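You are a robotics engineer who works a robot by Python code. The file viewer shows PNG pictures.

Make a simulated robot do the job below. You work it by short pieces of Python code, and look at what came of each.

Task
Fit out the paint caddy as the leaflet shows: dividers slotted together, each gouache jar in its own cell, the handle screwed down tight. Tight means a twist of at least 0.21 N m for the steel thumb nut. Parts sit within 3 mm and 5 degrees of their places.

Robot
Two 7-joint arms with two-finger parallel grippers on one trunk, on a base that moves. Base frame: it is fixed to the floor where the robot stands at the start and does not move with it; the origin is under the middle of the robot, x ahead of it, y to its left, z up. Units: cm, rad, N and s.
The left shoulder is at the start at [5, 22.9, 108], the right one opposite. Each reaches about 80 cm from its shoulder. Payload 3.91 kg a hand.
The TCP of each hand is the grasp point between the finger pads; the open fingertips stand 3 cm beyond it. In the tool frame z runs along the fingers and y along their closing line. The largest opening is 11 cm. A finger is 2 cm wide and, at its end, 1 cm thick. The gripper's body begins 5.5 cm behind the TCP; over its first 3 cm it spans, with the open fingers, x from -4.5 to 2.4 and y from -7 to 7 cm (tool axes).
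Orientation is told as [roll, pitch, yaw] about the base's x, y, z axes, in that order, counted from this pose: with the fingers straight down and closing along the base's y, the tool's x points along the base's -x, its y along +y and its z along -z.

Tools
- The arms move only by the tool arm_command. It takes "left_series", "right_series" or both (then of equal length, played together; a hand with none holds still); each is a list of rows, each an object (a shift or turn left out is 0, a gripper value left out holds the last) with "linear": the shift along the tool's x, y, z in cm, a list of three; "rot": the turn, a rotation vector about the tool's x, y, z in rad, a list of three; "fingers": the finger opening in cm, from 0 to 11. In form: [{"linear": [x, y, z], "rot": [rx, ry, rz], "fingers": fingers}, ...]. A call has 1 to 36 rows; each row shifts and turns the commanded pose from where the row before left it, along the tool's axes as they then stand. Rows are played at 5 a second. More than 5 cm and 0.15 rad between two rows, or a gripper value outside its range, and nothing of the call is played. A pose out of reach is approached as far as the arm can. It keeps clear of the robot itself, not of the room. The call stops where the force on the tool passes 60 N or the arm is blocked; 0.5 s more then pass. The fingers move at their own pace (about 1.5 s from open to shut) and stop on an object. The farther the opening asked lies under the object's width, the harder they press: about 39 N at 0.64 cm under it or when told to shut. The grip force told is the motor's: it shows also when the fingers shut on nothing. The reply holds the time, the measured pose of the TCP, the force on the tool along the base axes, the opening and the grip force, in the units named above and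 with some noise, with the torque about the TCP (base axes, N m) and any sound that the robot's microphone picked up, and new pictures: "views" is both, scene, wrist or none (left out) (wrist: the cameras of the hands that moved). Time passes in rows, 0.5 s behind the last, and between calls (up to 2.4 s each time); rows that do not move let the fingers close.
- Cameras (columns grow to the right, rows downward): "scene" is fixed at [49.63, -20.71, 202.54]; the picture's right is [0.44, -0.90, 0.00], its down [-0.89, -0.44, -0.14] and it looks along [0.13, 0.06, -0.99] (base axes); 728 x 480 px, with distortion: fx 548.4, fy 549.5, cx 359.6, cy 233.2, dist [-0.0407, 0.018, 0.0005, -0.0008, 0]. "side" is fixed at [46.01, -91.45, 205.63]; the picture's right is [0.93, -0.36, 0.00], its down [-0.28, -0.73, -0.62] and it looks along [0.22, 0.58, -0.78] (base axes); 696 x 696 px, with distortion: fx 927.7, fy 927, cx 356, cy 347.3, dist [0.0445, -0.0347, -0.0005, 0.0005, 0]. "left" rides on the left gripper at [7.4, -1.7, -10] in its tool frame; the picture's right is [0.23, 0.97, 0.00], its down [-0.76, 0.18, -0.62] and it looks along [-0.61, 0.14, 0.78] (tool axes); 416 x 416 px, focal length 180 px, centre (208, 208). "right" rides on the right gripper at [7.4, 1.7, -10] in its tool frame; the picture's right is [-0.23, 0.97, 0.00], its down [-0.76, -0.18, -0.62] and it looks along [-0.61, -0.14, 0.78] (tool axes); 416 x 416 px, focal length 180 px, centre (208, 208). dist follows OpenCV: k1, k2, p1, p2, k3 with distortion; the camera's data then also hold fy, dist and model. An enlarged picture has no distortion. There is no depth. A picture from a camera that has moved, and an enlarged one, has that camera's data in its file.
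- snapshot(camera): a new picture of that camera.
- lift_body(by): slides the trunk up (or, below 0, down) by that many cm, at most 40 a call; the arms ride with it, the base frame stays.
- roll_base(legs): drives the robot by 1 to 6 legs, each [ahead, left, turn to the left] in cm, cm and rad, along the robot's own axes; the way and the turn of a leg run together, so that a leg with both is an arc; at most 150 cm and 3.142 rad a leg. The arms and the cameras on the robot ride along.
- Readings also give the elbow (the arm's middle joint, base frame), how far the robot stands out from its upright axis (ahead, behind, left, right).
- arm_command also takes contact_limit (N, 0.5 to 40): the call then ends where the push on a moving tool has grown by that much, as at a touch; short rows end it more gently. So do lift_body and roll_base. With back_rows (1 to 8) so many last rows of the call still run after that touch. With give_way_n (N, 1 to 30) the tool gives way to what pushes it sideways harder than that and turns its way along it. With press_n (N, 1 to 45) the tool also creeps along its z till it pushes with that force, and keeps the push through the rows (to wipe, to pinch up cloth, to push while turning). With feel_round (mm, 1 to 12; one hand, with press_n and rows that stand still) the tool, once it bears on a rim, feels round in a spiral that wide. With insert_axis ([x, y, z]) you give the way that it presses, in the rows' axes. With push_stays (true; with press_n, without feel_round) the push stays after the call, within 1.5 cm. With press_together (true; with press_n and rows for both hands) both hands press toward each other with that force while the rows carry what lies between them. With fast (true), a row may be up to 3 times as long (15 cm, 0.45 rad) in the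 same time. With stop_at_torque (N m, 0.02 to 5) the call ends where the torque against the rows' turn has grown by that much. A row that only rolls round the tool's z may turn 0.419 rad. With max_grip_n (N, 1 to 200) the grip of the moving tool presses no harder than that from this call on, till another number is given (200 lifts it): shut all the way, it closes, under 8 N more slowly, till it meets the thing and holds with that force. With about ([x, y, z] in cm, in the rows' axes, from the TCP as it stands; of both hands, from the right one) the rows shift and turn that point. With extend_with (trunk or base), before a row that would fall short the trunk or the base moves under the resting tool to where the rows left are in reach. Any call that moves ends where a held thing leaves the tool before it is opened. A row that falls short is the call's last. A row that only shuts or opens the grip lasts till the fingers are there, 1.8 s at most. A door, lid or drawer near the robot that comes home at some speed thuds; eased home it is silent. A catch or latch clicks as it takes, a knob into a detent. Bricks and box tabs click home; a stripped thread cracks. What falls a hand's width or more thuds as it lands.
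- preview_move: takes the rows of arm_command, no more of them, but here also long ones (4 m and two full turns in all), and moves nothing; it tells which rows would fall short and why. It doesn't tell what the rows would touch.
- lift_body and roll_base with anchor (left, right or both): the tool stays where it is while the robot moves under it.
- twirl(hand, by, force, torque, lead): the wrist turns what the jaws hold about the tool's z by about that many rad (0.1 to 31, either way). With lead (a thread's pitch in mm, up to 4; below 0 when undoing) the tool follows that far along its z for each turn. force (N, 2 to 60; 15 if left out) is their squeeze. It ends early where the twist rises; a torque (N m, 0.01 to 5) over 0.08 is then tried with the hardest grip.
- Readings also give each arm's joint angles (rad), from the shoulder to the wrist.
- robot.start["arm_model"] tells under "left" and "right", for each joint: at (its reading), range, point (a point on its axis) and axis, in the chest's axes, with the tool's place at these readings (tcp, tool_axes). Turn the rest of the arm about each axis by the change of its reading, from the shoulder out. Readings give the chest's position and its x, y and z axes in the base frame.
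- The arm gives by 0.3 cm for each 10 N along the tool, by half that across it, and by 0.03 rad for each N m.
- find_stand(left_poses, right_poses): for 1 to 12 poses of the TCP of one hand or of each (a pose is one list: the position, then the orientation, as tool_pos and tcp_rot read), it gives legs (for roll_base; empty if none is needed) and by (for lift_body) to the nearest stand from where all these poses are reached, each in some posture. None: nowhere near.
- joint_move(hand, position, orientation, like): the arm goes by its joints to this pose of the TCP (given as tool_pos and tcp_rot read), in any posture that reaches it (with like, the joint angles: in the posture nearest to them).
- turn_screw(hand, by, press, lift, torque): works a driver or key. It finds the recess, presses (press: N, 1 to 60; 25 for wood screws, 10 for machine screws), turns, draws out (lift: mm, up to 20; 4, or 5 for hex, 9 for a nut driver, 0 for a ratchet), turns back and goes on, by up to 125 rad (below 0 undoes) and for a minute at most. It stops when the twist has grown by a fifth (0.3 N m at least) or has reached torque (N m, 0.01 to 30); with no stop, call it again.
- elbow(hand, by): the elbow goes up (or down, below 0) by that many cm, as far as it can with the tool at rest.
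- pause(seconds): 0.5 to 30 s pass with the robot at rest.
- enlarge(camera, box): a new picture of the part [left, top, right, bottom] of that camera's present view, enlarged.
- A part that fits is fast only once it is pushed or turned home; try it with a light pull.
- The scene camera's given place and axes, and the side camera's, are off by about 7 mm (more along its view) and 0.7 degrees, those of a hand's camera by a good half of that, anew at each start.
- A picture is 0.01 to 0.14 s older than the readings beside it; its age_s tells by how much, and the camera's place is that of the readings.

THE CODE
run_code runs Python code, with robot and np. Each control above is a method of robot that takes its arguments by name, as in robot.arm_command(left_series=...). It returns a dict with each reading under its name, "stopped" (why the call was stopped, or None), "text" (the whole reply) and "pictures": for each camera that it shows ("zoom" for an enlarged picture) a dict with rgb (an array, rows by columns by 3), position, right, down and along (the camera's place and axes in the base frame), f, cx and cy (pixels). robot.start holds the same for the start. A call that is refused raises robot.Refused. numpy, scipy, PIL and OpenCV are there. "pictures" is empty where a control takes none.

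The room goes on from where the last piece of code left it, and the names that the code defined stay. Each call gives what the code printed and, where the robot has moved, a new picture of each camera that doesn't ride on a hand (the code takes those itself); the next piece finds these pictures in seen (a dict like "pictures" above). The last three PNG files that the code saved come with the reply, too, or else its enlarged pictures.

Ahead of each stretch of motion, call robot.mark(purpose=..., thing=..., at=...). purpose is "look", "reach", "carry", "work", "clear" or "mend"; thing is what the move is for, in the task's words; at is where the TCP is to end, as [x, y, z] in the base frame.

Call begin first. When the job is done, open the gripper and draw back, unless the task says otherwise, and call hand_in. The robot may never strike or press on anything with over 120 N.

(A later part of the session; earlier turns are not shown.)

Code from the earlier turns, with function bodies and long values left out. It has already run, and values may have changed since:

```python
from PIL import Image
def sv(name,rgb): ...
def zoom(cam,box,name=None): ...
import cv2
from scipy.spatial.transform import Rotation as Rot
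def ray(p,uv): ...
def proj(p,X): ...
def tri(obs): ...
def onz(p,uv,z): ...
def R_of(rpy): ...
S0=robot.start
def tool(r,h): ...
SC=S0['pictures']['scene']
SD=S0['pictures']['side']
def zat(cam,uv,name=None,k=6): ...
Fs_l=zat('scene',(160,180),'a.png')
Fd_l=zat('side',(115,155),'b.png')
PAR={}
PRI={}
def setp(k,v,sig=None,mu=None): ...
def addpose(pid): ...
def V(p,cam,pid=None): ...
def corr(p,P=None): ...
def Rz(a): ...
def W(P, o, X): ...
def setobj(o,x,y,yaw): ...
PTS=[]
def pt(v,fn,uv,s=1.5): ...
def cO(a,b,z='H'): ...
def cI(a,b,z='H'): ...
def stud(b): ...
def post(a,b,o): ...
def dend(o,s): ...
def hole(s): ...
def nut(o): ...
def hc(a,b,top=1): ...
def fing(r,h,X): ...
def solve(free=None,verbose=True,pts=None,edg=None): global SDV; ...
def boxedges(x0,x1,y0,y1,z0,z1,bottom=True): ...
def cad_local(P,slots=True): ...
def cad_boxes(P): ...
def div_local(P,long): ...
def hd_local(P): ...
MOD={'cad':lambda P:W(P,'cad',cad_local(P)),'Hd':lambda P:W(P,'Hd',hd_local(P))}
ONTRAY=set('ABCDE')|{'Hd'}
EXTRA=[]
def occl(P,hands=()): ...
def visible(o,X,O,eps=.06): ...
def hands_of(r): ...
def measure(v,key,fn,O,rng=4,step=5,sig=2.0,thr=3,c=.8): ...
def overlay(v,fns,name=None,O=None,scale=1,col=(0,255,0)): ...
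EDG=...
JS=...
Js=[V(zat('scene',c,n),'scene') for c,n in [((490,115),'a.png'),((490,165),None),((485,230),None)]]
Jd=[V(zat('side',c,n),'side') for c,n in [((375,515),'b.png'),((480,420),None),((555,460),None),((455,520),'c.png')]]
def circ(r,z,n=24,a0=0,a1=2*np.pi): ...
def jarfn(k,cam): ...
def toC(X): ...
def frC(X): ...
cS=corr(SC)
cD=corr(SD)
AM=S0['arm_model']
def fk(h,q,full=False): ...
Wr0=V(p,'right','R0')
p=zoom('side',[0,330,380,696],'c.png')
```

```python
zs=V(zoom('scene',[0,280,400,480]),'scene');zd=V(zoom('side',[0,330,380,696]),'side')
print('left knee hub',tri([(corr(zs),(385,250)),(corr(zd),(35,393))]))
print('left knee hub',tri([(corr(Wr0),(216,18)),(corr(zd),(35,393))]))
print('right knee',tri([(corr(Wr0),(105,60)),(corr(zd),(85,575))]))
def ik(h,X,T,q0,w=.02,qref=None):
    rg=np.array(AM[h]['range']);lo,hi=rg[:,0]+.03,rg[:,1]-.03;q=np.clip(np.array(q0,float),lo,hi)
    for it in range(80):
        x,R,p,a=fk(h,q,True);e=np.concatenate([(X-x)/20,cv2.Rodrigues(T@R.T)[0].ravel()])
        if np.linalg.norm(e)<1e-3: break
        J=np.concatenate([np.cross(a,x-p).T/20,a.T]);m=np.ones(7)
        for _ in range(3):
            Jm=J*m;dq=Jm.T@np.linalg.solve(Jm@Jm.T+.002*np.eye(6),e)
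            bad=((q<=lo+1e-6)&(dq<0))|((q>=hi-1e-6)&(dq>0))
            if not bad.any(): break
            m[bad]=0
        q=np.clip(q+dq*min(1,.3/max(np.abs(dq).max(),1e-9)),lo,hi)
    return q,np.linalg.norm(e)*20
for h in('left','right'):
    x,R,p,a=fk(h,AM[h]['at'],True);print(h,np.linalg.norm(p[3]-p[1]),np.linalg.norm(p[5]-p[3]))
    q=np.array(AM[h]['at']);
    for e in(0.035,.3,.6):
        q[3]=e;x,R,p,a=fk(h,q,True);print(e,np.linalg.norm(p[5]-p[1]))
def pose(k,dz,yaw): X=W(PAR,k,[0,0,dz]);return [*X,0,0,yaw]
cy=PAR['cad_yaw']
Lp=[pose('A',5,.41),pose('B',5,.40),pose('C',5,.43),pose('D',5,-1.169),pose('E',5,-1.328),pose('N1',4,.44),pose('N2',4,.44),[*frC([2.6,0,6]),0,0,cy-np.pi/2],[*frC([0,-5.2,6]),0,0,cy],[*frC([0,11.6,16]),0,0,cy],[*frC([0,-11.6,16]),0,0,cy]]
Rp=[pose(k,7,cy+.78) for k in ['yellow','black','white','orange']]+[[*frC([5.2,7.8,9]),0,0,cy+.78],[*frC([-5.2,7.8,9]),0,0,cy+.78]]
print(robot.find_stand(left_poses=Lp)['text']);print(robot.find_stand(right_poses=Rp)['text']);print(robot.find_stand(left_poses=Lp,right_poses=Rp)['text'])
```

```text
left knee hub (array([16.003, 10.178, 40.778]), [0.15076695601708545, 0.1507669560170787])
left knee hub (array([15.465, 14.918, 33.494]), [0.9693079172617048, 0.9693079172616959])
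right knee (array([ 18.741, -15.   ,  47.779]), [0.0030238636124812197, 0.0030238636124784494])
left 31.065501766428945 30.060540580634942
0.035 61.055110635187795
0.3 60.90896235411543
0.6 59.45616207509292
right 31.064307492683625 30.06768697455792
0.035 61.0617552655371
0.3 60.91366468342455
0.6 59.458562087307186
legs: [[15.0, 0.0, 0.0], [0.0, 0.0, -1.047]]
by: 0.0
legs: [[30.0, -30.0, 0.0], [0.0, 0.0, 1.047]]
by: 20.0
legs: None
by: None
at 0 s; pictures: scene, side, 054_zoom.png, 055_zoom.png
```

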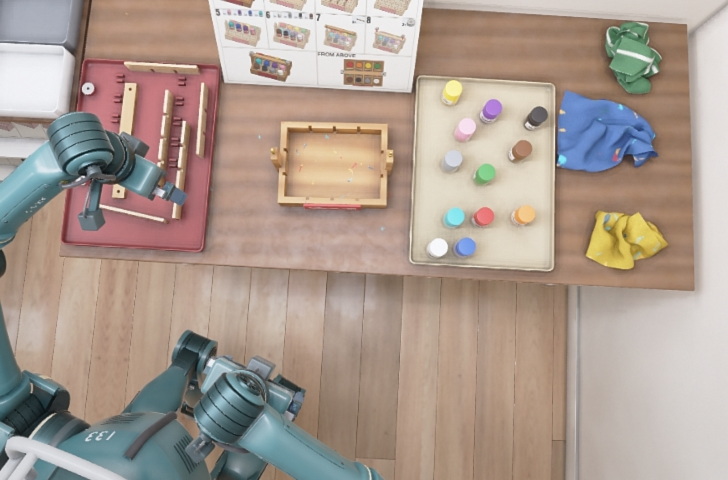

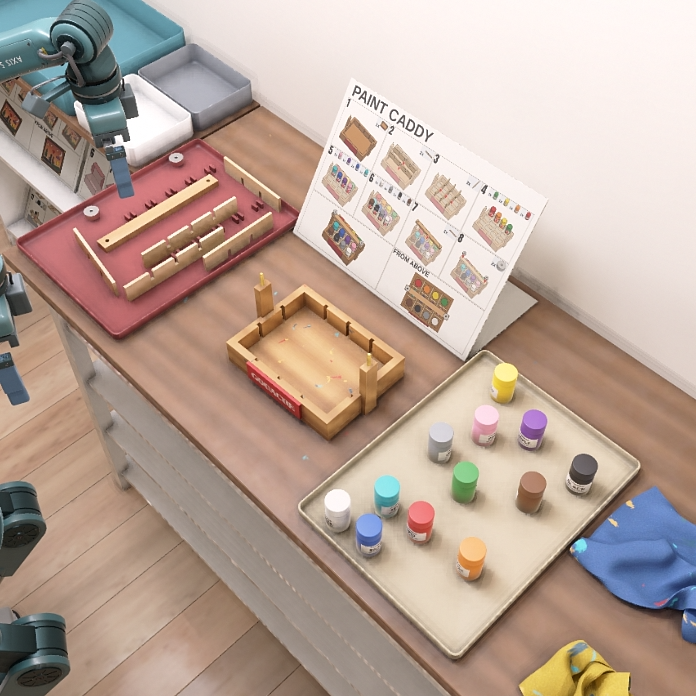

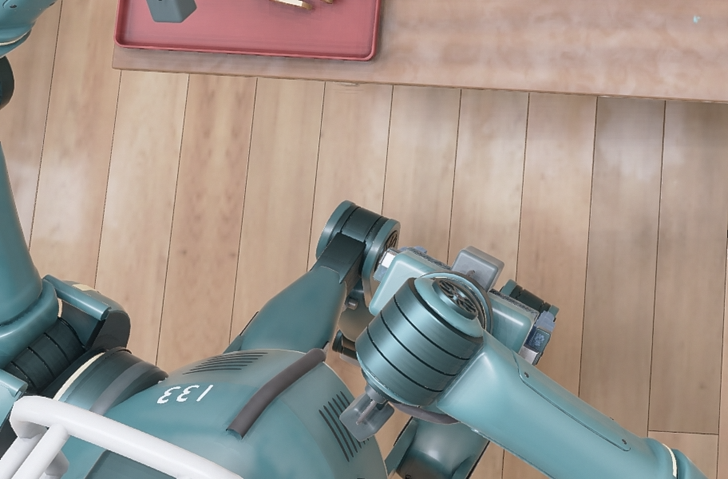

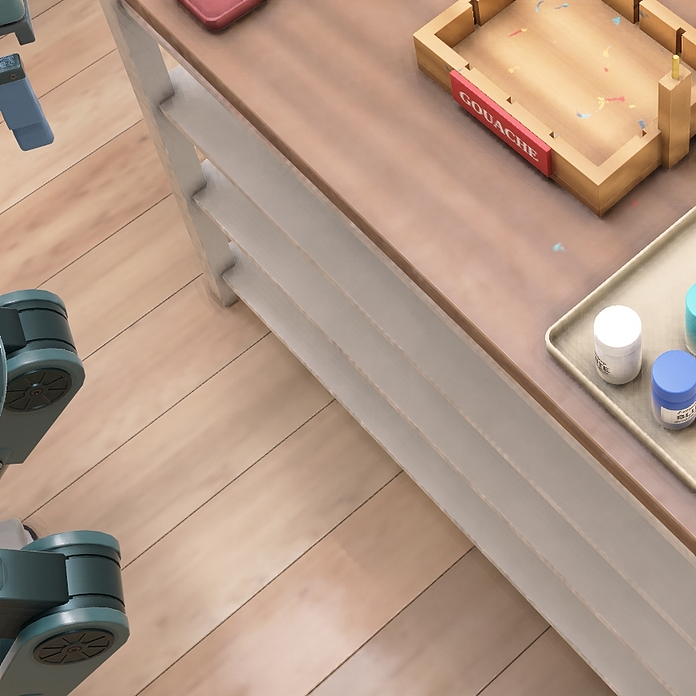

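```python
Pt,R=tool(S0,'left')
def tedges(Pt,R,boxes):
    E=np.array(sum([boxedges(*b) for b in boxes],[]),float);return E@R.T+Pt
fb=[(-1,1,-6.5,-5.5,1,3),(-1,1,-7.0,-5.5,-3.5,1),(-1.25,1.25,-7.3,-5.5,-5,-3.5),(-2.4,2.4,-5,5,-7,-5.5),(-4.5,-2.4,-2,2,-12,-8.5)]
overlay(Fd_l,[tedges(Pt,R,fb)],'a.png',None,1.4);overlay(Fs_l,[tedges(Pt,R,fb)],'b.png',None,1.4)
Wl_f=V(zoom('left',[0,120,416,320]),'left','L0')
fb2=fb+[(b[0],b[1],-b[3],-b[2],b[4],b[5]) for b in fb[:3]]
overlay(Wl_f,[tedges(Pt,R,fb2)],'c.png',None,2.5)
for nm,uv in [('tip',(421,601)),('step',(400,516)),('block_bot',(366,370)),('block_top',(354,333))]:
    print(nm,end=' ')
print(tri([(corr(Fd_l),(421,601)),(corr(Fs_l),(516,363))])[0]-Pt)
for a,b in [((444,505),(517,316)),((357,527),(481,385)),((336,357),(428,335)),((386,346),(447,299)),((415,358),(464,279))]:
    X,e=tri([(corr(Fd_l),a),(corr(Fs_l),b)]);print((X-Pt)@R,e)
```

```text
tip step block_bot block_top [-0.039 -6.385 -3.095]
[-0.963 -6.949  0.013] [0.03166910103848432, 0.031669101038478135]
[ 1.042 -7.     0.001] [0.03494545251833055, 0.03494545251832918]
[ 0.573 -7.074 -4.845] [0.020531563228776153, 0.020531563228769048]
[-0.476 -7.039 -4.801] [0.04112509185522033, 0.041125091855220536]
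[-1.076 -6.931 -4.212] [0.0005427034701021765, 0.0005427034700917007]
at 0 s; pictures: a.png, b.png, c.png
```

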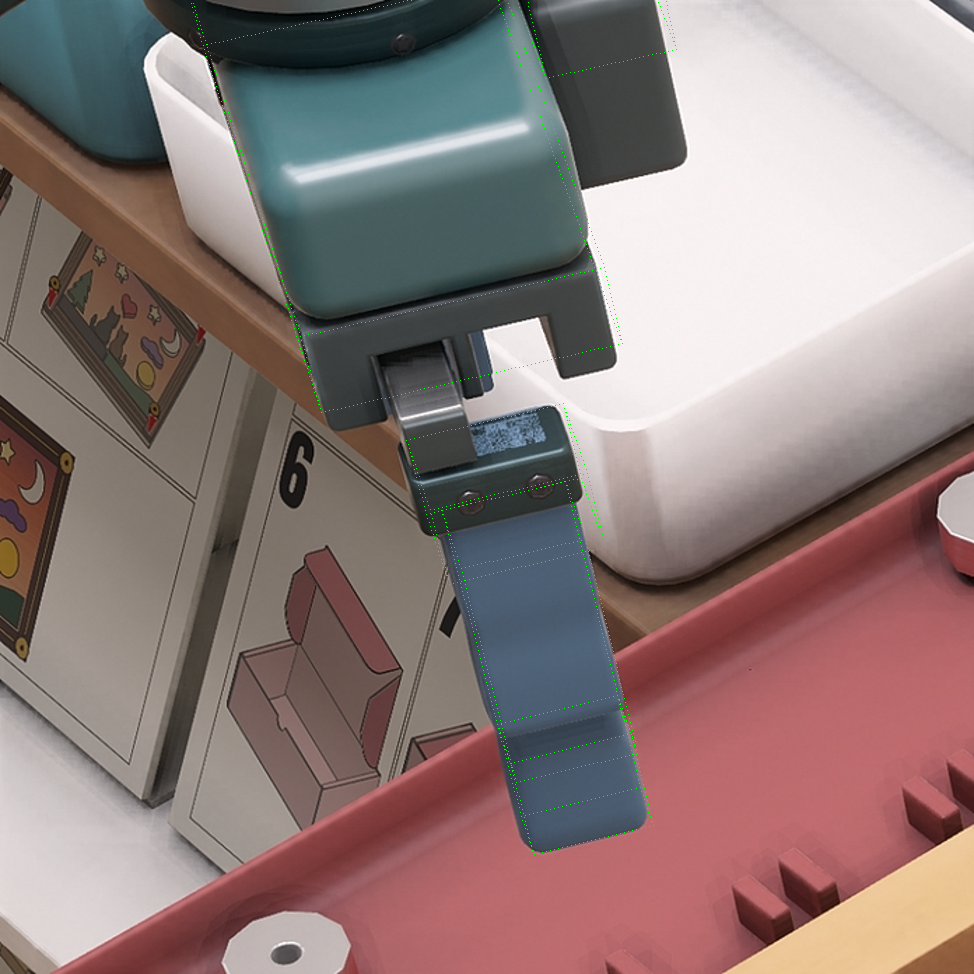

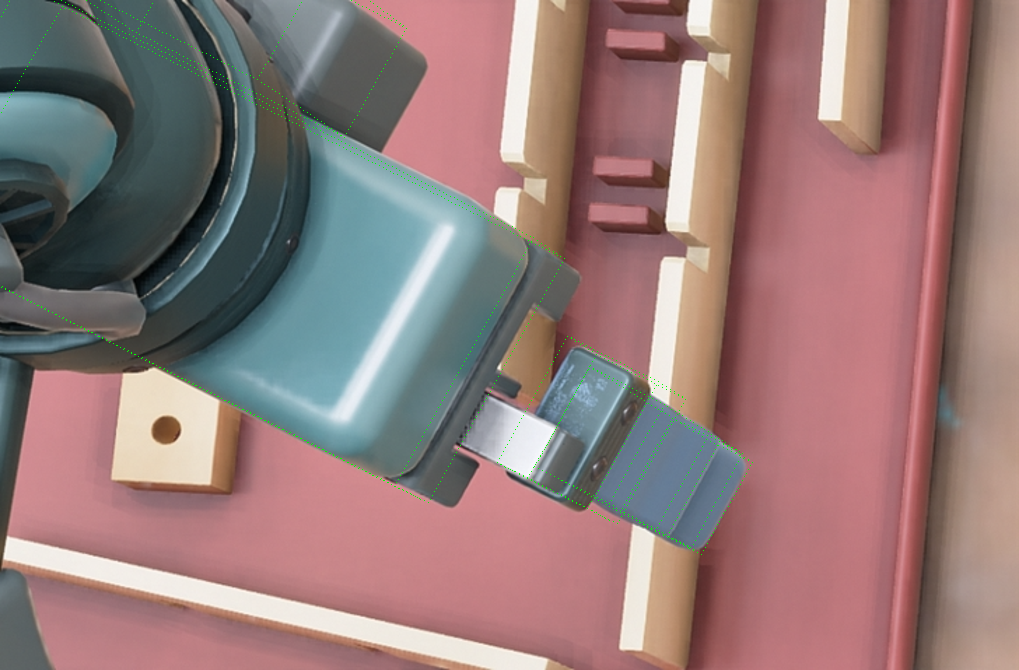

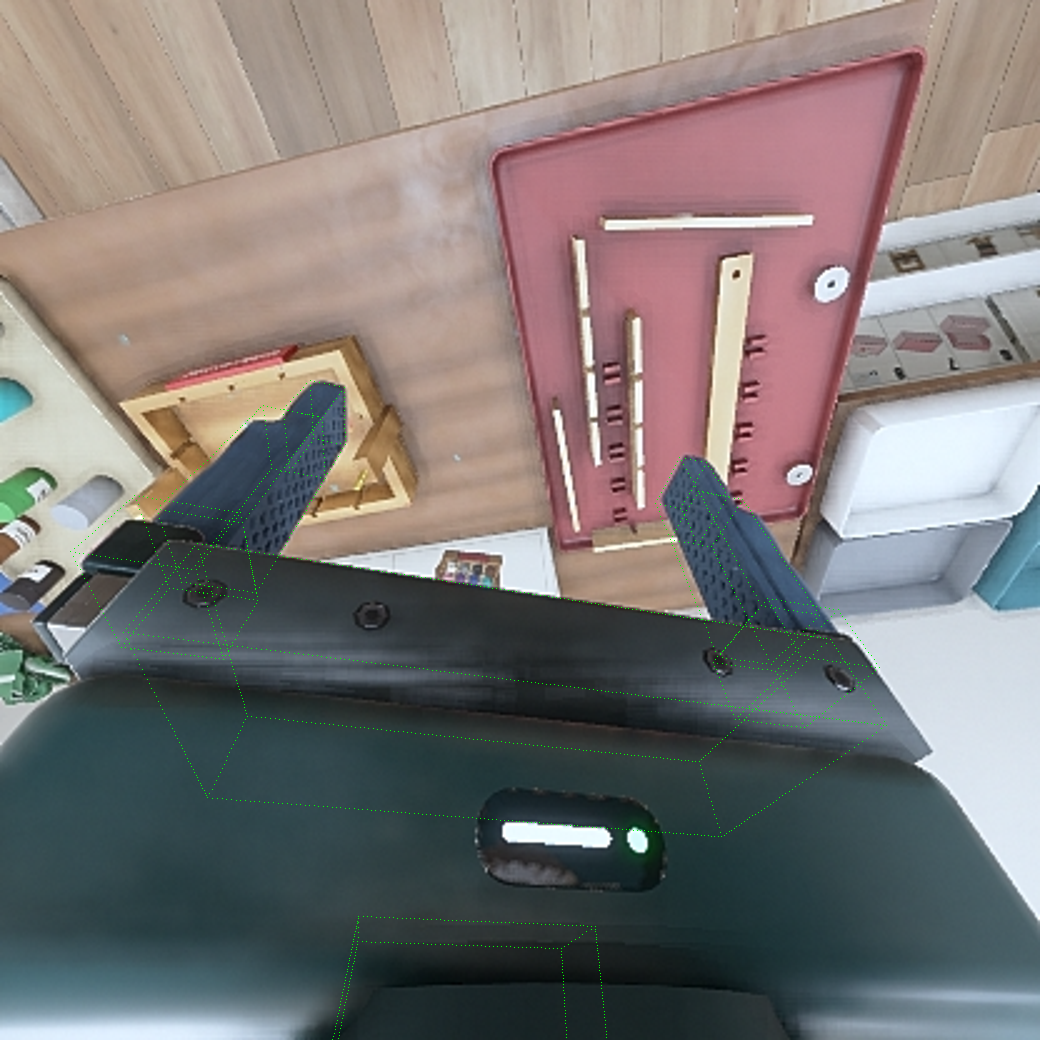

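```python
print('leg foot',toC(onz(corr(zd),(222,308),0)))
for a,b in [((162,105),(322,97)),((193,197),(288,95)),((223,270),(262,92))]:
    X,e=tri([(corr(zd),a),(corr(Wr0),b)]);print(toC(X),X,e)
for uv in [(30,292),(75,335),(83,375),(118,545),(129,630)]:
    print(uv,[onz(corr(zd),uv,z) for z in (41,46)])
def Ry(yaw): return R_of([0,0,yaw])
def chain(h,base,lift,seq,q=None):
    q=np.array(AM[h]['at']) if q is None else q;c=np.array([base[0],base[1],108.04+lift]);Rb=Rz(base[2])
    x,R=fk(h,q);X0=Rb@x+c;y0=np.arctan2(-(Rb@R)[1,0],-(Rb@R)[0,0])
    for n,X,y in seq:
        worst=0
        for s in np.linspace(0,1,12)[1:]:
            q,e=ik(h,Rb.T@(X0+(np.array(X)-X0)*s-c),Rb.T@Ry(y0+(y-y0)*s),q);worst=max(worst,e)
        X0=np.array(X);y0=y;p=fk(h,q,True)[2]
        print(f'{n:8s} err {worst:.2f} q',q.round(2),'elbow',(Rb@p[3]+c).round(0),'reach',np.linalg.norm(p[5]-p[1]).round(1))
    return q
P_=lambda k,z:W(PAR,k,[0,0,z])
seq=[('A',P_('A',5),.41),('up',P_('A',17),.41),('cadA',frC([2.6,0,6.5]),cy+np.pi/2),('B',P_('B',5),.40),('cadB',frC([-2.6,0,6.5]),cy+np.pi/2),('C',P_('C',5),.434),('cadC',frC([0,-5.2,6.5]),cy),('D',P_('D',5),1.972),('Dup',P_('D',12),1.972),('cadD',frC([0,0,6.5]),cy),('E',P_('E',5),1.813),('cadE',frC([0,5.2,6.5]),cy)]
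chain('left',(20.5,-9,0),0,seq);
```

```text
leg foot [-17.13   55.245 -85.092]
[-17.082  49.018 -31.362] [36.955 33.578 53.73 ] [0.7736731143508102, 0.7736731143508083]
[-16.266  50.821 -52.005] [36.917 35.556 33.087] [1.1943542009869108, 1.1943542009869215]
[-16.04   51.634 -71.365] [36.773 36.387 13.727] [0.5532390687715772, 0.5532390687715527]
(30, 292) [array([17.19 , 22.703, 41.   ]), array([18.061, 19.248, 46.   ])]
(75, 335) [array([20.964, 15.55 , 41.   ]), array([21.72 , 12.312, 46.   ])]
(83, 375) [array([20.984, 10.397, 41.   ]), array([21.74 ,  7.315, 46.   ])]
(118, 545) [array([21.157, -9.805, 41.   ]), array([ 21.907, -12.275,  46.   ])]
(129, 630) [array([ 20.648, -18.742,  41.   ]), array([ 21.414, -20.942,  46.   ])]
A        err 0.01 q [ 1.94  1.33 -1.96  1.8  -1.49  1.52 -2.28] elbow [ 34.  44. 111.] reach 41.1
up       err 0.02 q [ 2.14  1.27 -1.84  1.71 -1.37  1.82 -2.29] elbow [ 35.  43. 114.] reach 43.1
cadA     err 0.00 q [ 1.82  0.24 -1.92  1.18 -1.23  1.4  -0.25] elbow [ 55.  19. 115.] reach 52.9
B        err 0.00 q [ 2.    1.35 -2.    2.08 -1.5   1.52 -2.03] elbow [ 34.  44. 111.] reach 34.3
cadB     err 0.00 q [ 1.86  0.26 -1.92  1.4  -1.24  1.36 -0.07] elbow [ 55.  20. 116.] reach 49.2
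C        err 0.00 q [ 1.87  1.03 -1.94  1.57 -1.42  1.46 -2.21] elbow [ 42.  40. 112.] reach 46.0
cadC     err 0.00 q [ 1.76  0.09 -1.83  1.05 -1.29  1.46 -1.77] elbow [ 56.  15. 113.] reach 54.8
D        err 0.01 q [ 1.79  0.87 -2.01  0.83 -1.28  1.47 -1.25] elbow [ 47.  36. 112.] reach 57.4
Dup      err 0.01 q [ 1.91  0.84 -2.    0.77 -1.29  1.61 -1.28] elbow [ 47.  36. 115.] reach 58.0
cadD     err 0.01 q [ 1.8   0.27 -1.85  1.3  -1.3   1.43 -1.72] elbow [ 55.  20. 114.] reach 51.0
E        err 0.01 q [ 2.17  1.93 -1.99  2.41 -1.6   1.82 -0.81] elbow [ 18.  44. 102.] reach 25.6
cadE     err 0.00 q [ 1.88  0.42 -1.93  1.5  -1.27  1.37 -1.71] elbow [ 53.  25. 116.] reach 47.4
at 0 s; pictures: none, as the robot has not moved
```

```python
LOG=[]
def yaw_of(R): return np.arctan2(-R[1,0],-R[0,0])
def show(r,hs=('left',)):
    print('t',r['time'],'stopped',r['stopped'])
    for h in hs: print(h,'pos',r[h+'_tool_pos'],'rot',r[h+'_tcp_rot'],'F',r[h+'_force'],'T',r[h+'_torque'],'w',r[h+'_width'],'g',r[h+'_grip_force'],'\n  q',r[h+'_joint angles'],'elbow',r[h+'_elbow'],'chest',r['chest position'])
    ex=[l for l in r['text'].split('\n') if not l.startswith(('left_','right_','time','trunk travel','robot x','stands out','chest '))]
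    if ex: print(ex)
robot.mark(purpose='reach',thing='long divider',at=[72.1,8.1,120.4])
r=robot.roll_base(legs=[[20.5,-9,0]]);LAST=r;print(r['text'])
```

```text
time: 2.0
left_tool_pos: [71.95, 8.42, 120.23]
left_tcp_rot: [0.0, -0.004, 0.008]
left_force: [-1.1, 0.1, -0.3]
left_torque: [0.0, 0.0, -0.03]
left_width: 11.0
left_grip_force: 0.1
left_joint angles: [2.213, 0.347, -1.688, 0.922, -1.134, 2.011, -2.505]
left_elbow: [49.19, 22.9, 125.79]
right_tool_pos: [53.03, -22.35, 120.72]
right_tcp_rot: [0.0, 0.0, 0.007]
right_force: [-1.0, 0.0, -0.1]
right_torque: [0.0, 0.0, -0.01]
right_width: 11.0
right_grip_force: 0.1
right_joint angles: [2.285, 0.606, -1.386, 1.71, -0.841, 2.011, -1.808]
right_elbow: [45.54, -47.67, 125.67]
trunk travel left (down, up): [-30.0, 20.3]
robot x, y, heading: [20.3, -9.22, 0.01]
stands out: [56.4, 29.5, 38.1, 45.5]
chest position: [20.42, -9.15, 108.03]
chest axes: [[1.0, 0.0064, -0.0002], [-0.0064, 1.0, 0.0001], [0.0002, -0.0001, 1.0]]
at 2 s; pictures: scene, side
```

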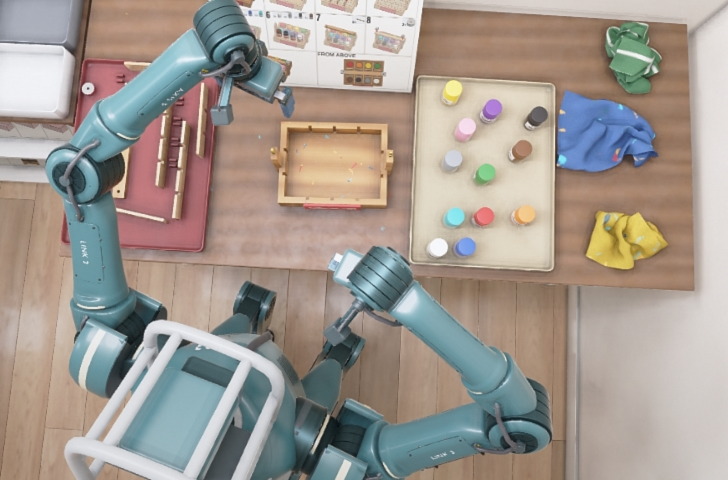

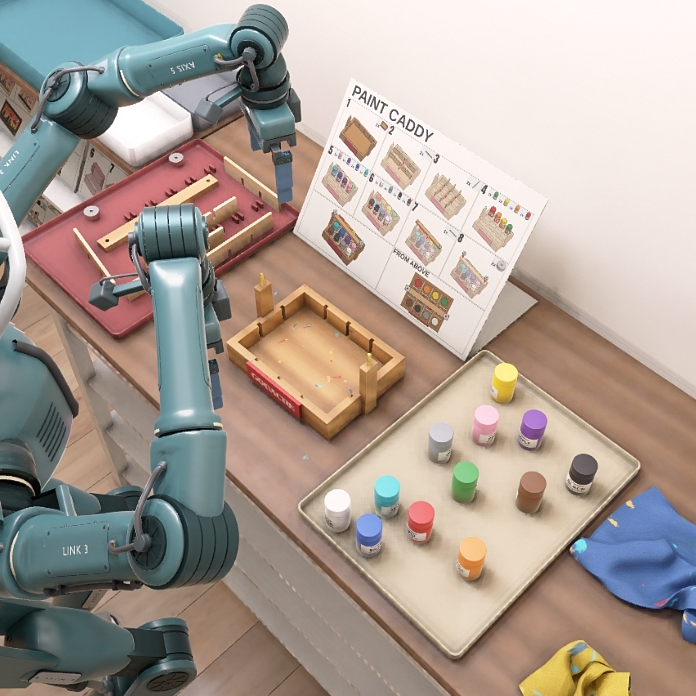

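```python
import time
DIM={'scene':(728,480),'side':(696,696),'left':(416,416),'right':(416,416)}
NP=[0]
def tiles(cam,X,k,pid=None,pad=4,maxn=12):
    raw=V(robot.snapshot(camera=cam)['pictures'][cam],cam,pid);q=corr(raw);Wd,Ht=DIM[cam]
    X=np.asarray(X).reshape(-1,3);X=X[(X-q['position'])@q['along']>2];uv=proj(q,X)
    uv=uv[(uv[:,0]>0)&(uv[:,0]<Wd)&(uv[:,1]>0)&(uv[:,1]<Ht)]
    if not len(uv): return raw,[]
    w,h=int(Wd/k),int(Ht/k);lo=uv.min(0)-pad;hi=uv.max(0)+pad;out=[]
    nx=int(np.ceil((hi[0]-lo[0])/w));ny=int(np.ceil((hi[1]-lo[1])/h));c=(lo+hi)/2
    for i in range(nx):
        for j in range(ny):
            l=int(np.clip(c[0]+(i-nx/2)*w,0,Wd-w));t=int(np.clip(c[1]+(j-ny/2)*h,0,Ht-h))
            if ((uv[:,0]>l)&(uv[:,0]<l+w)&(uv[:,1]>t)&(uv[:,1]<t+h)).sum()<3: continue
            if len(out)<maxn: out.append(V(zoom(cam,[l,t,l+w,t+h]),cam,pid))
    return raw,out
def dense(E,n=8): E=np.asarray(E);return (E[:,0,None]+(E[:,1]-E[:,0])[:,None]*np.linspace(0,1,n)[None,:,None]).reshape(-1,3)
def armocc(r):
    O=[]
    for h in('left','right'):
        c=np.array(r['chest position']);Rb=np.array(r['chest axes']).T
        x,R,p,a=fk(h,r[h+'_joint angles'],True);p=p@Rb.T+c
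        for A,B,rad in[(p[1],p[3],7.5),(p[3],p[5],6.5)]:
            z=(B-A)/np.linalg.norm(B-A);xx=np.cross(z,[0,0,1.]);xx/=np.linalg.norm(xx);O.append((A,np.stack([xx,np.cross(z,xx),z],1),(-rad,rad,-rad,rad,-6,np.linalg.norm(B-A)+6)))
        Pt,R=tool(r,h);O.append((Pt,R,(4,10.5,-4.2,4.2,-15,-8)))
    return O
def occl(P,hands=()):
    O=[]
    for b in cad_boxes(P): O.append((W(P,'cad',[0,0,0]),Rz(P['cad_yaw']),b))
    for o in ONTRAY:
        if o=='Hd': b=(-P['hL'],P['hL'],-P['hw'],P['hw'],0,P['hh'])
        else: L=P['dL'] if o in 'AB' else P['dS'];b=(-L,L,-P['dt']/2,P['dt']/2,0,P['dh'])
        O.append((W(P,o,[0,0,0]),Rz(P[o+'_yaw']),b))
    for b in EXTRA: O.append((W(P,'cad',[0,0,0]),Rz(P['cad_yaw']),b))
    for Pt,R,w in hands:
        for s in(-1,1):
            y=sorted([s*(w/2-.15),s*(w/2+1.25)]);O.append((Pt,R,(-1.25,1.25,y[0],y[1],-1,3.25)))
            y=sorted([s*(w/2-.15),s*(w/2+1.85)]);O.append((Pt,R,(-1.4,1.4,y[0],y[1],-6.5,.4)))
        O.append((Pt,R,(-2.6,2.6,-5.3,5.3,-12,-5.3)));O.append((Pt,R,(-5,-2,-2.3,2.3,-13,-7.8)));O.append((Pt,R,(-4.5,4.5,-4.5,4.5,-26,-11)))
    return O
def allocc(r): return occl(PAR,hands_of(r))+armocc(r)
def mosaic(ims,name,cols=3):
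    w=max(i.width for i in ims);h=max(i.height for i in ims);cols=min(cols,len(ims));M=Image.new('RGB',(w*cols,h*((len(ims)+cols-1)//cols)))
    for k,i in enumerate(ims): M.paste(i,(k%cols*w,k//cols*h))
    M.save(name)
O=allocc(LAST)
rawL,tl=tiles('left',dense(MOD['cad'](PAR)),4,'L1');rawL,tl2=tiles('left',dense(np.concatenate([MOD[o](PAR) for o in 'ABCD'])),4,'L1')
rawR,tr=tiles('right',dense(np.concatenate([MOD[o](PAR) for o in ['cad','B','E']])),3.5,'R1')
mosaic([overlay(v,list(MOD.values()),None,O) for v in tl+tl2],'a.png');mosaic([overlay(v,list(MOD.values()),None,O) for v in tr],'b.png')
mosaic([Image.fromarray(rawL['rgb']),Image.fromarray(rawR['rgb'])],'c.png')
```

```text
at 2 s; pictures: a.png, b.png, c.png
```

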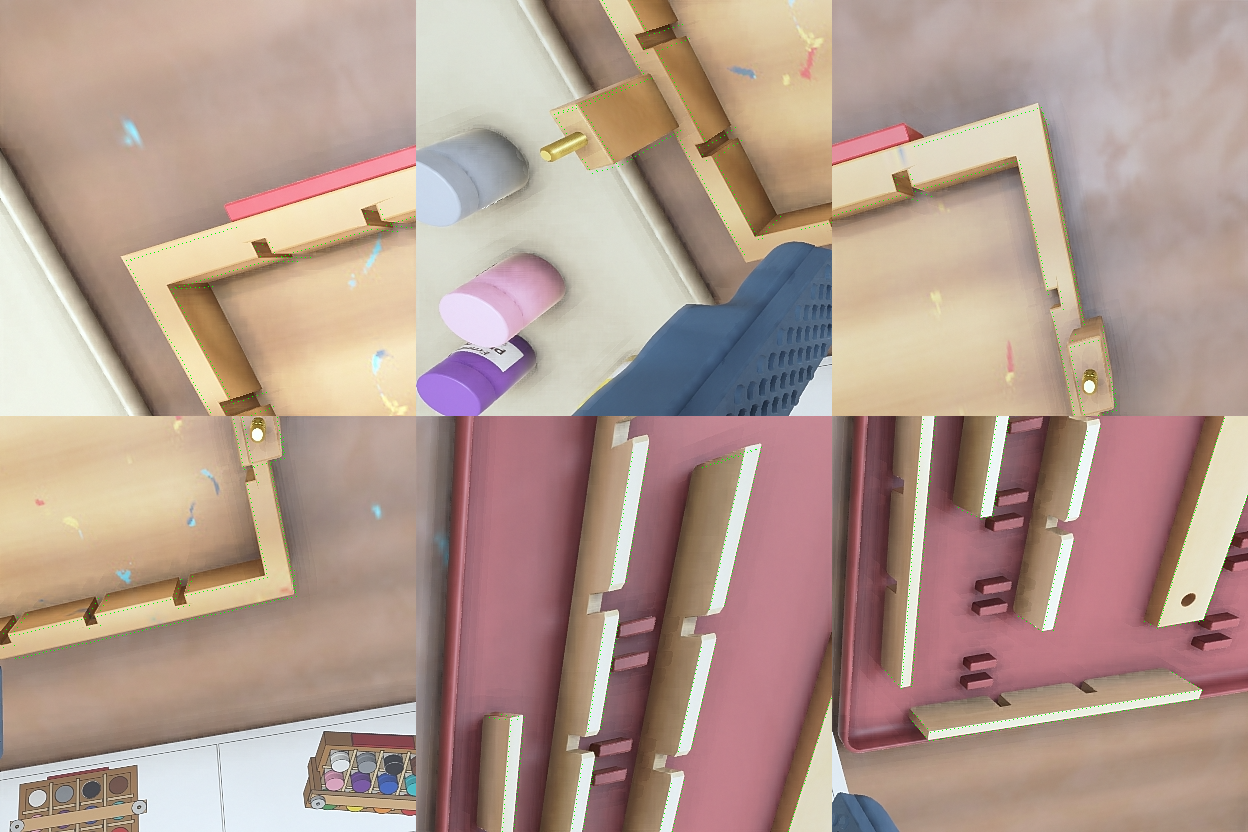

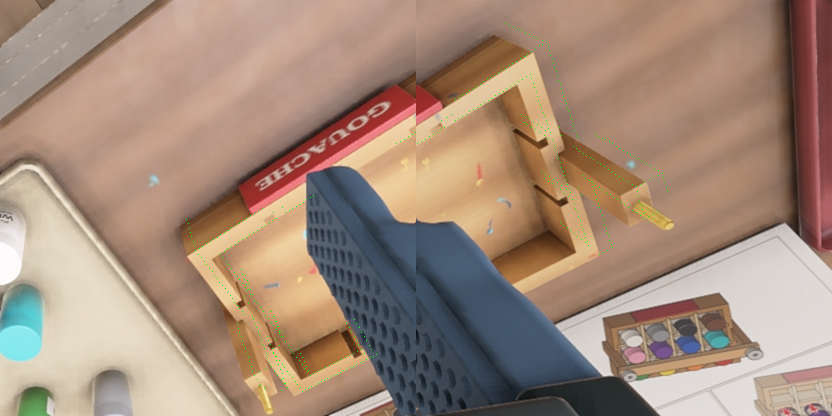

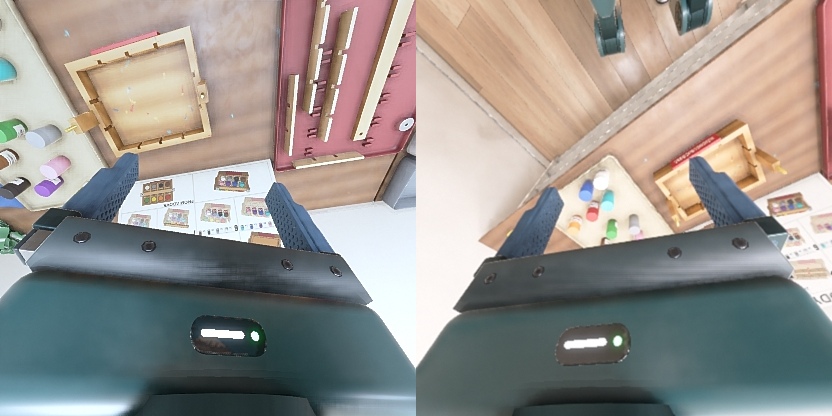

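```python
for v,f,uv in [(tr[0],cO(-1,-1),(187,258)),(tr[1],cO(-1,1),(116,54)),(tr[1],cO(1,1),(182,257)),(tr[1],stud(1),(254,224)),(tr[0],stud(-1),(267,411)),(tr[0],cO(1,-1),(293,396))]: pt(v,f,uv,2)
solve(free=lambda k:k.startswith(('right_','R1_')),pts=PTS[-6:],edg=[],verbose=False)
def fitviews(vs,O,free,rngs=(6,4,2.5),base=None,pts=(),verbose=False,sig=2.0,step=6):
    for it,rng in enumerate(rngs):
        E=[]
        for v,objs in vs:
            for o in objs:
                e=measure(v,o,MOD[o],O,rng=rng,thr=4,c=max(.8,rng/3),step=step,sig=sig)
                if e: E.append(e)
        r=solve(free=free,pts=list(pts),edg=E+(base or []),verbose=verbose if it==len(rngs)-1 else False)
    return E
t0=time.time()
vs=[(v,['cad']+list('ABCD')+['Hd']) for v in tl+tl2]+[(v,['cad']) for v in tr]
E1=fitviews(vs,O,lambda k:k.startswith(('L1_','R1_','right_')))
Fd1=V(zat('side',(280,165)),'side');Fs1=V(zat('scene',(280,95)),'scene')
EDG+=E1
GLOB=lambda k:k.split('_')[0] not in JS and k not in('jr','jh','nw','nd')
solve(free=GLOB);print(time.time()-t0)
mosaic([overlay(v,list(MOD.values()),None,O) for v in tl+tr],'a.png')
Pt,R=tool(LAST,'left')
def fboxes(w): 
    b=[(-1,1,w/2,w/2+1,0,3),(-1,1,w/2,w/2+1.5,-4,0)];return b+[(x[0],x[1],-x[3],-x[2],x[4],x[5]) for x in b]
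mosaic([overlay(v,[tedges(Pt,R,fboxes(11))]) for v in (Fd1,Fs1)],'b.png')
```

```text
cost 165.7 n 6547
scene_t0=0.196(0.169) scene_r0=-0.020(0.001) scene_t1=0.039(0.169) scene_r1=0.005(0.001) scene_t2=-0.773(0.278) scene_r2=-0.004(0.002) side_t0=-0.031(0.224) side_r0=-0.001(0.001) side_t1=-0.225(0.120) side_r1=0.005(0.001) side_t2=-0.496(0.373) side_r2=-0.003(0.002) left_t0=0.049(0.154) left_r0=-0.003(0.002) left_t1=0.106(0.127) left_r1=0.002(0.002) left_t2=-0.312(0.173) left_r2=0.009(0.002) right_t0=0.278(0.186) right_r0=0.004(0.003) right_t1=-0.078(0.188) right_r1=0.003(0.004) right_t2=-0.367(0.204) right_r2=-0.003(0.003) cad_x=73.433(0.121) cad_y=-3.493(0.144) cad_yaw=0.442(0.002) zt=85.131(0.236) ztray=85.460(0.243) La=8.801(0.028) Lb=11.406(0.036) H=4.867(0.042) t=1.301(0.006) hf=1.289(0.076) pit=5.207(0.018) sw=0.678(0.010) sd=0.539(0.009) pw=1.348(0.011) pa=1.261(0.007) Hp=11.336(0.055) Hs=13.956(0.070) dh=3.553(0.054) dt=0.596(0.004) dL=10.586(0.034) dS=7.983(0.027) hL=12.991(0.043) hw=1.296(0.006) hh=1.297(0.041) hole=11.613(0.037) nh=1.560(0.201) A_x=62.183(0.126) A_y=32.309(0.203) A_yaw=0.409(0.002) B_x=57.708(0.110) B_y=25.564(0.187) B_yaw=0.400(0.002) C_x=69.582(0.132) C_y=26.922(0.193) C_yaw=0.432(0.002) D_x=76.305(0.163) D_y=40.696(0.229) D_yaw=-1.170(0.002) E_x=44.618(0.107) E_y=30.882(0.202) E_yaw=-1.329(0.002) Hd_x=58.229(0.133) Hd_y=40.528(0.230) Hd_yaw=0.411(0.002) N1_x=64.768(0.173) N1_y=53.616(0.347) N1_yaw=-0.000(0.100) N2_x=46.432(0.136) N2_y=44.358(0.326) N2_yaw=-0.000(0.100) L0_t0=-0.004(0.066) L0_r0=0.000(0.001) L0_t1=0.035(0.067) L0_r1=0.000(0.001) L0_t2=-0.010(0.062) L0_r2=0.000(0.001) R0_t0=0.000(0.080) R0_r0=0.000(0.002) R0_t1=-0.000(0.080) R0_r1=0.000(0.001) R0_t2=-0.000(0.080) R0_r2=0.000(0.001) L1_t0=0.008(0.065) L1_r0=-0.001(0.001) L1_t1=-0.026(0.066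) L1_r1=-0.000(0.001) L1_t2=0.002(0.062) L1_r2=0.001(0.001) R1_t0=0.023(0.078) R1_r0=0.000(0.001) R1_t1=-0.006(0.078) R1_r1=0.000(0.001) R1_t2=-0.009(0.079) R1_r2=-0.000(0.001)
33.545578718185425
at 2 s; pictures: a.png, b.png
```

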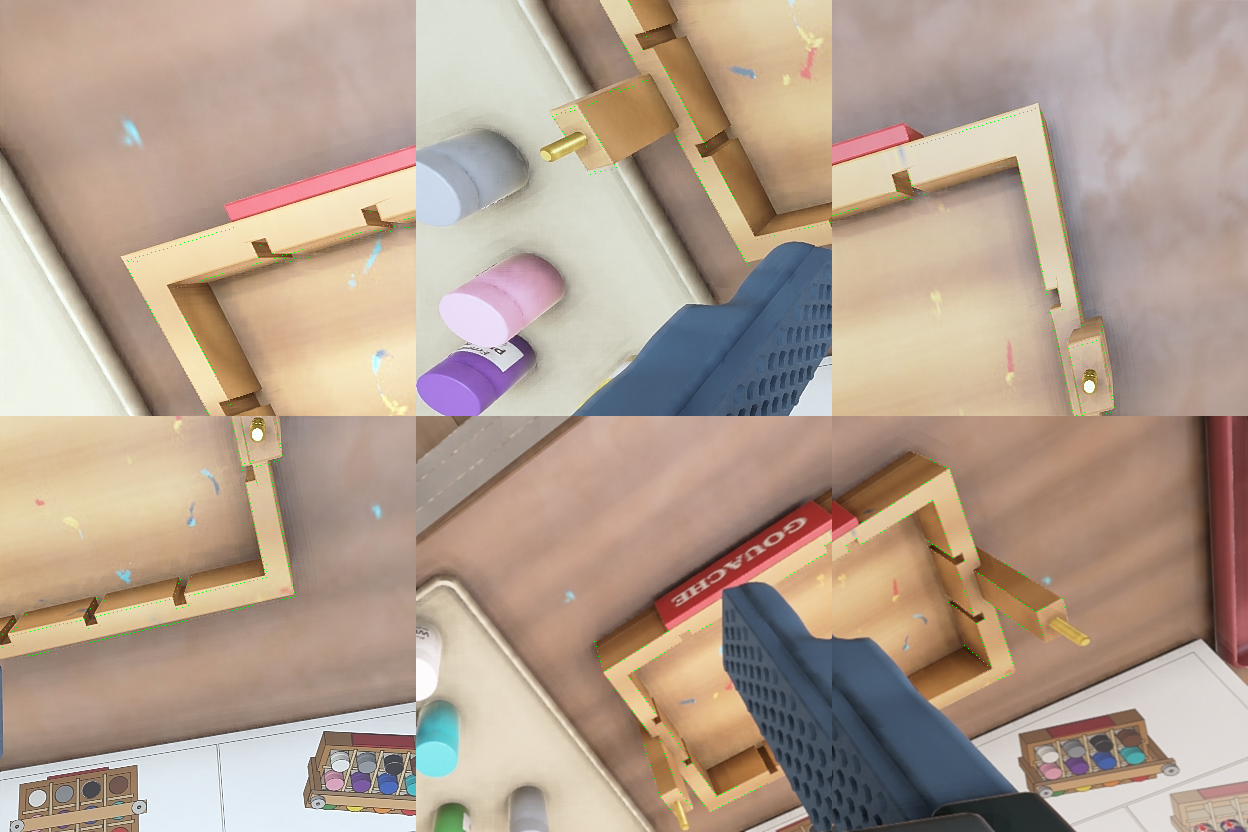

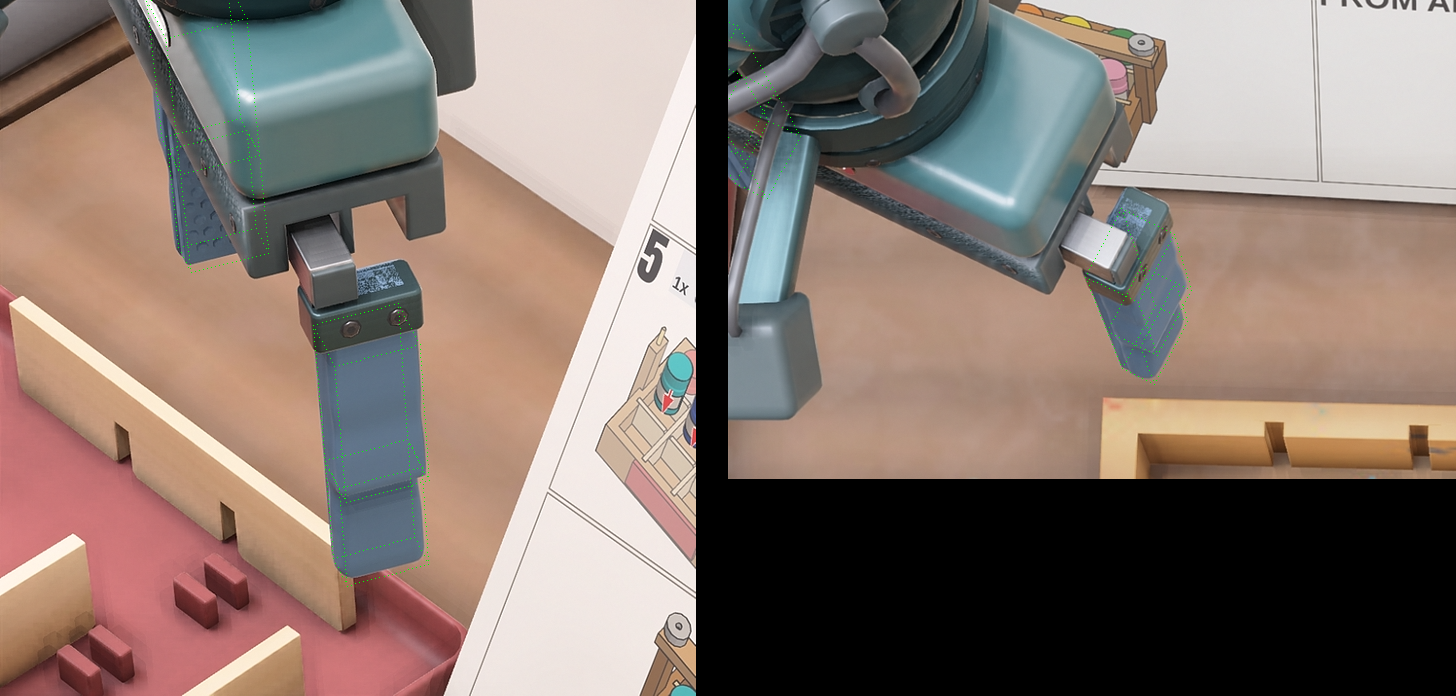

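```python
CMD={'left':dict(X=np.array([71.95,8.33,120.27]),R=R_of([0,0,.0064]),f=11.),'right':dict(X=np.array([53.05,-22.4,120.7]),R=R_of([0,0,.0064]),f=11.)}
def plan(h,wps,acc=1.5,start=None,vend=0):
    """wps: dicts X, yaw, f, r (blend radius), v (cm a row on the way to it), tilt"""
    c=start or CMD[h];e=Rot.from_matrix(c['R']@np.diag([-1.,1,-1])).as_euler('xyz')
    y0=c.get('yaw',e[2]);K=32.
    P=[np.array([*c['X'],y0*K,e[0]*K,e[1]*K,c['f']])];vs=[];rs=[0]
    for w in wps:
        t=w.get('tilt',P[-1][4:6]/K)
        P.append(np.array([*w['X'],w.get('yaw',P[-1][3]/K)*K,t[0]*K,t[1]*K,w.get('f',P[-1][6])]));vs.append(w.get('v',4.4));rs.append(w.get('r',0))
    dist=lambda d:np.maximum(np.linalg.norm(d[...,:3],axis=-1),np.linalg.norm(d[...,3:6],axis=-1))
    D=[P[0]];VL=[vs[0]];cur=P[0]
    for i in range(1,len(P)):
        l0=max(dist(P[i]-P[i-1]),1e-6)
        if i<len(P)-1 and rs[i]>0:
            l1=dist(P[i+1]-P[i]);a=P[i]+(P[i-1]-P[i])*min(rs[i]/l0,dist(P[i]-cur)/l0,.98);b=P[i]+(P[i+1]-P[i])*min(rs[i]/l1,.5)
        else: a=b=P[i]
        n=int(dist(a-cur)/.05)+1
        for s in np.linspace(0,1,n+1)[1:]: D.append(cur+(a-cur)*s);VL.append(vs[i-1])
        if b is not a:
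            n=int((dist(a-P[i])+dist(b-P[i]))/.05)+1
            for s in np.linspace(0,1,n+1)[1:]: D.append(a*(1-s)**2+2*s*(1-s)*P[i]+b*s*s);VL.append(min(vs[i-1]*(1-s)+vs[i]*s,3.6))
        cur=b
    D=np.array(D);ds=np.maximum(dist(np.diff(D,axis=0)),1e-6);v=np.array(VL,float);v[0]=.25;v[-1]=max(.15,vend)
    for i in range(1,len(v)): v[i]=min(v[i],np.sqrt(v[i-1]**2+2*acc*ds[i-1]))
    for i in range(len(v)-2,-1,-1): v[i]=min(v[i],np.sqrt(v[i+1]**2+2*acc*.7*ds[i]))
    T=np.concatenate([[0],np.cumsum(2*ds/(v[1:]+v[:-1]))]);n=max(1,int(np.ceil(T[-1])))
    Q=np.stack([np.interp(np.linspace(0,T[-1],n+1)[1:],T,D[:,k]) for k in range(7)],1)
    return [dict(X=q[:3],R=R_of([q[4]/K,q[5]/K,q[3]/K]),f=float(q[6]),yaw=q[3]/K) for q in Q]
def torows(h,poses,start=None):
    c=start or CMD[h];rows=[]
    for p in poses:
        row=dict(linear=[float(x) for x in c['R'].T@(p['X']-c['X'])],rot=[float(x) for x in Rot.from_matrix(c['R'].T@p['R']).as_rotvec()])
        if abs(p['f']-c['f'])>1e-6: row['fingers']=float(np.clip(p['f'],0,11))
        rows.append(row);c=p
    return rows
def run(h,poses,check=True,quiet=False,**kw):
    global LAST
    rows=torows(h,poses)
    if check:
        pv=robot.preview_move(**{h+'_series':rows})
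        if not quiet: print('preview:',pv['text'][:300])
        if 'short' in pv['text'] and 'no row' not in pv['text'].lower(): raise RuntimeError(pv['text'])
    r=robot.arm_command(**{h+'_series':rows},**kw);LAST=r;LOG.append((h,poses[-1],r))
    CMD[h]=dict(poses[-1])
    if not quiet: show(r,[h])
    Pt,R=tool(r,h)
    if not quiet or r['stopped']: print('  rows',len(rows),'off cmd',Pt-CMD[h]['X'],Rot.from_matrix(R@CMD[h]['R'].T).as_rotvec(),r['stopped'])
    return r
def hold(h,n=1,f=None,after=None):
    c=dict(after or CMD[h]);
    if f is not None: c['f']=f
    return [dict(c) for _ in range(n)]
top=PAR['ztray']+PAR['dh'];XB=W(PAR,'B',[0,0,PAR['dh']+1.0])
ps=plan('left',[dict(X=XB+[0,0,14],yaw=PAR['B_yaw'],f=2.8,r=10),dict(X=XB+[0,0,4.5])])
print(len(ps),robot.preview_move(left_series=torows('left',ps)))
```

```text
13 {'stopped': None, 'text': 'every row is in reach', 'every row is in reach': '', 'pictures': {}}
at 2 s; pictures: scene, side
```

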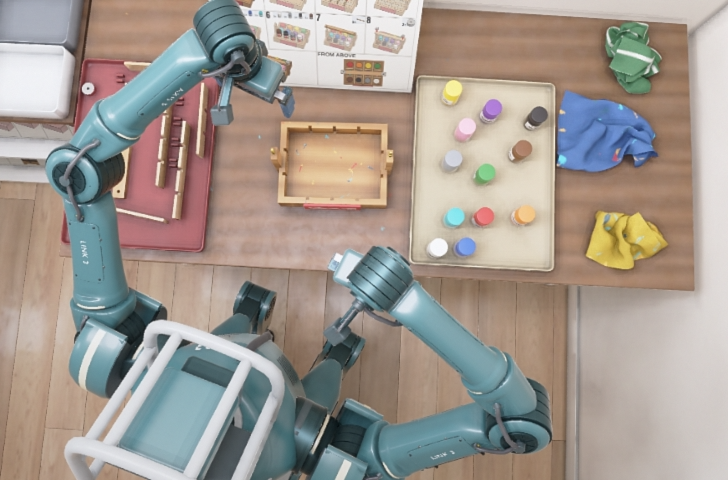

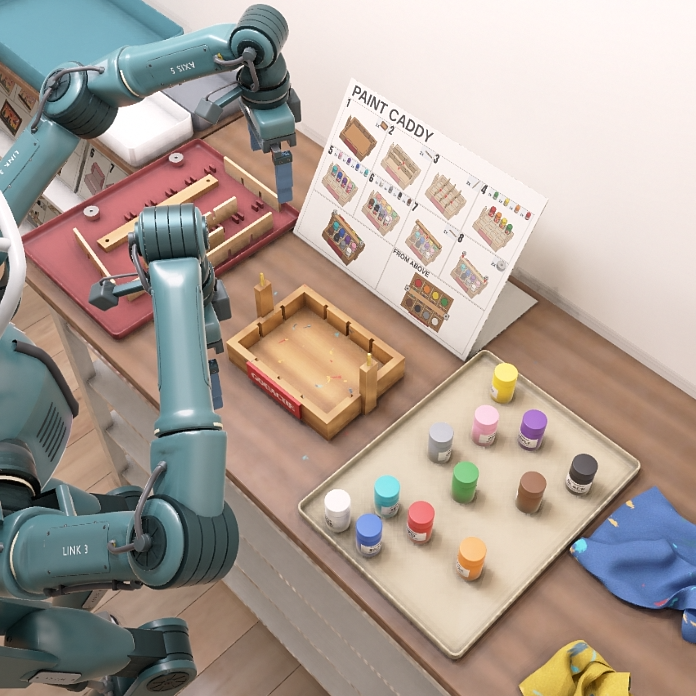

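```python
def run(h,poses,check=True,quiet=False,**kw):
    global LAST
    rows=torows(h,poses)
    if check:
        pv=robot.preview_move(**{h+'_series':rows})
        if 'every row is in reach' not in pv['text']: raise RuntimeError(pv['text'])
    r=robot.arm_command(**{h+'_series':rows},**kw);LAST=r;LOG.append((h,poses[-1],r))
    CMD[h]=dict(poses[-1])
    if not quiet: show(r,[h])
    Pt,R=tool(r,h)
    print('  rows',len(rows),'off cmd',Pt-CMD[h]['X'],Rot.from_matrix(R@CMD[h]['R'].T).as_rotvec(),r['stopped'])
    return r
def mark(p,t,X): robot.mark(purpose=p,thing=t,at=[round(float(x),1) for x in X])
mark('reach','long divider',XB)
r=run('left',ps)
O=allocc(LAST)
rawL,tl=tiles('left',dense(np.concatenate([MOD[o](PAR) for o in ['A','B','C','E','Hd']])),3,'L2')
mosaic([overlay(v,list(MOD.values())+[tedges(*tool(LAST,'left'),fboxes(LAST['left_width']))],None,O) for v in tl+[rawL]],'a.png')
```

```text
t 5.1 stopped None
left pos [57.91, 25.69, 94.43] rot [-0.002, -0.004, 0.402] F [0.3, 0.5, -0.1] T [-0.01, 0.01, -0.01] w 2.77 g 0.1 
  q [2.14, 1.319, -2.026, 2.058, -1.408, 1.592, -2.035] elbow [33.65, 43.58, 111.91] chest [20.46, -9.16, 108.04]
["left joints allow a turn about the tool's z of: [0.873, -5.061]"]
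  rows 13 off cmd [ 0.202  0.126 -0.083] [-0.    -0.004  0.002] None
at 5 s; pictures: scene, side, a.png
```

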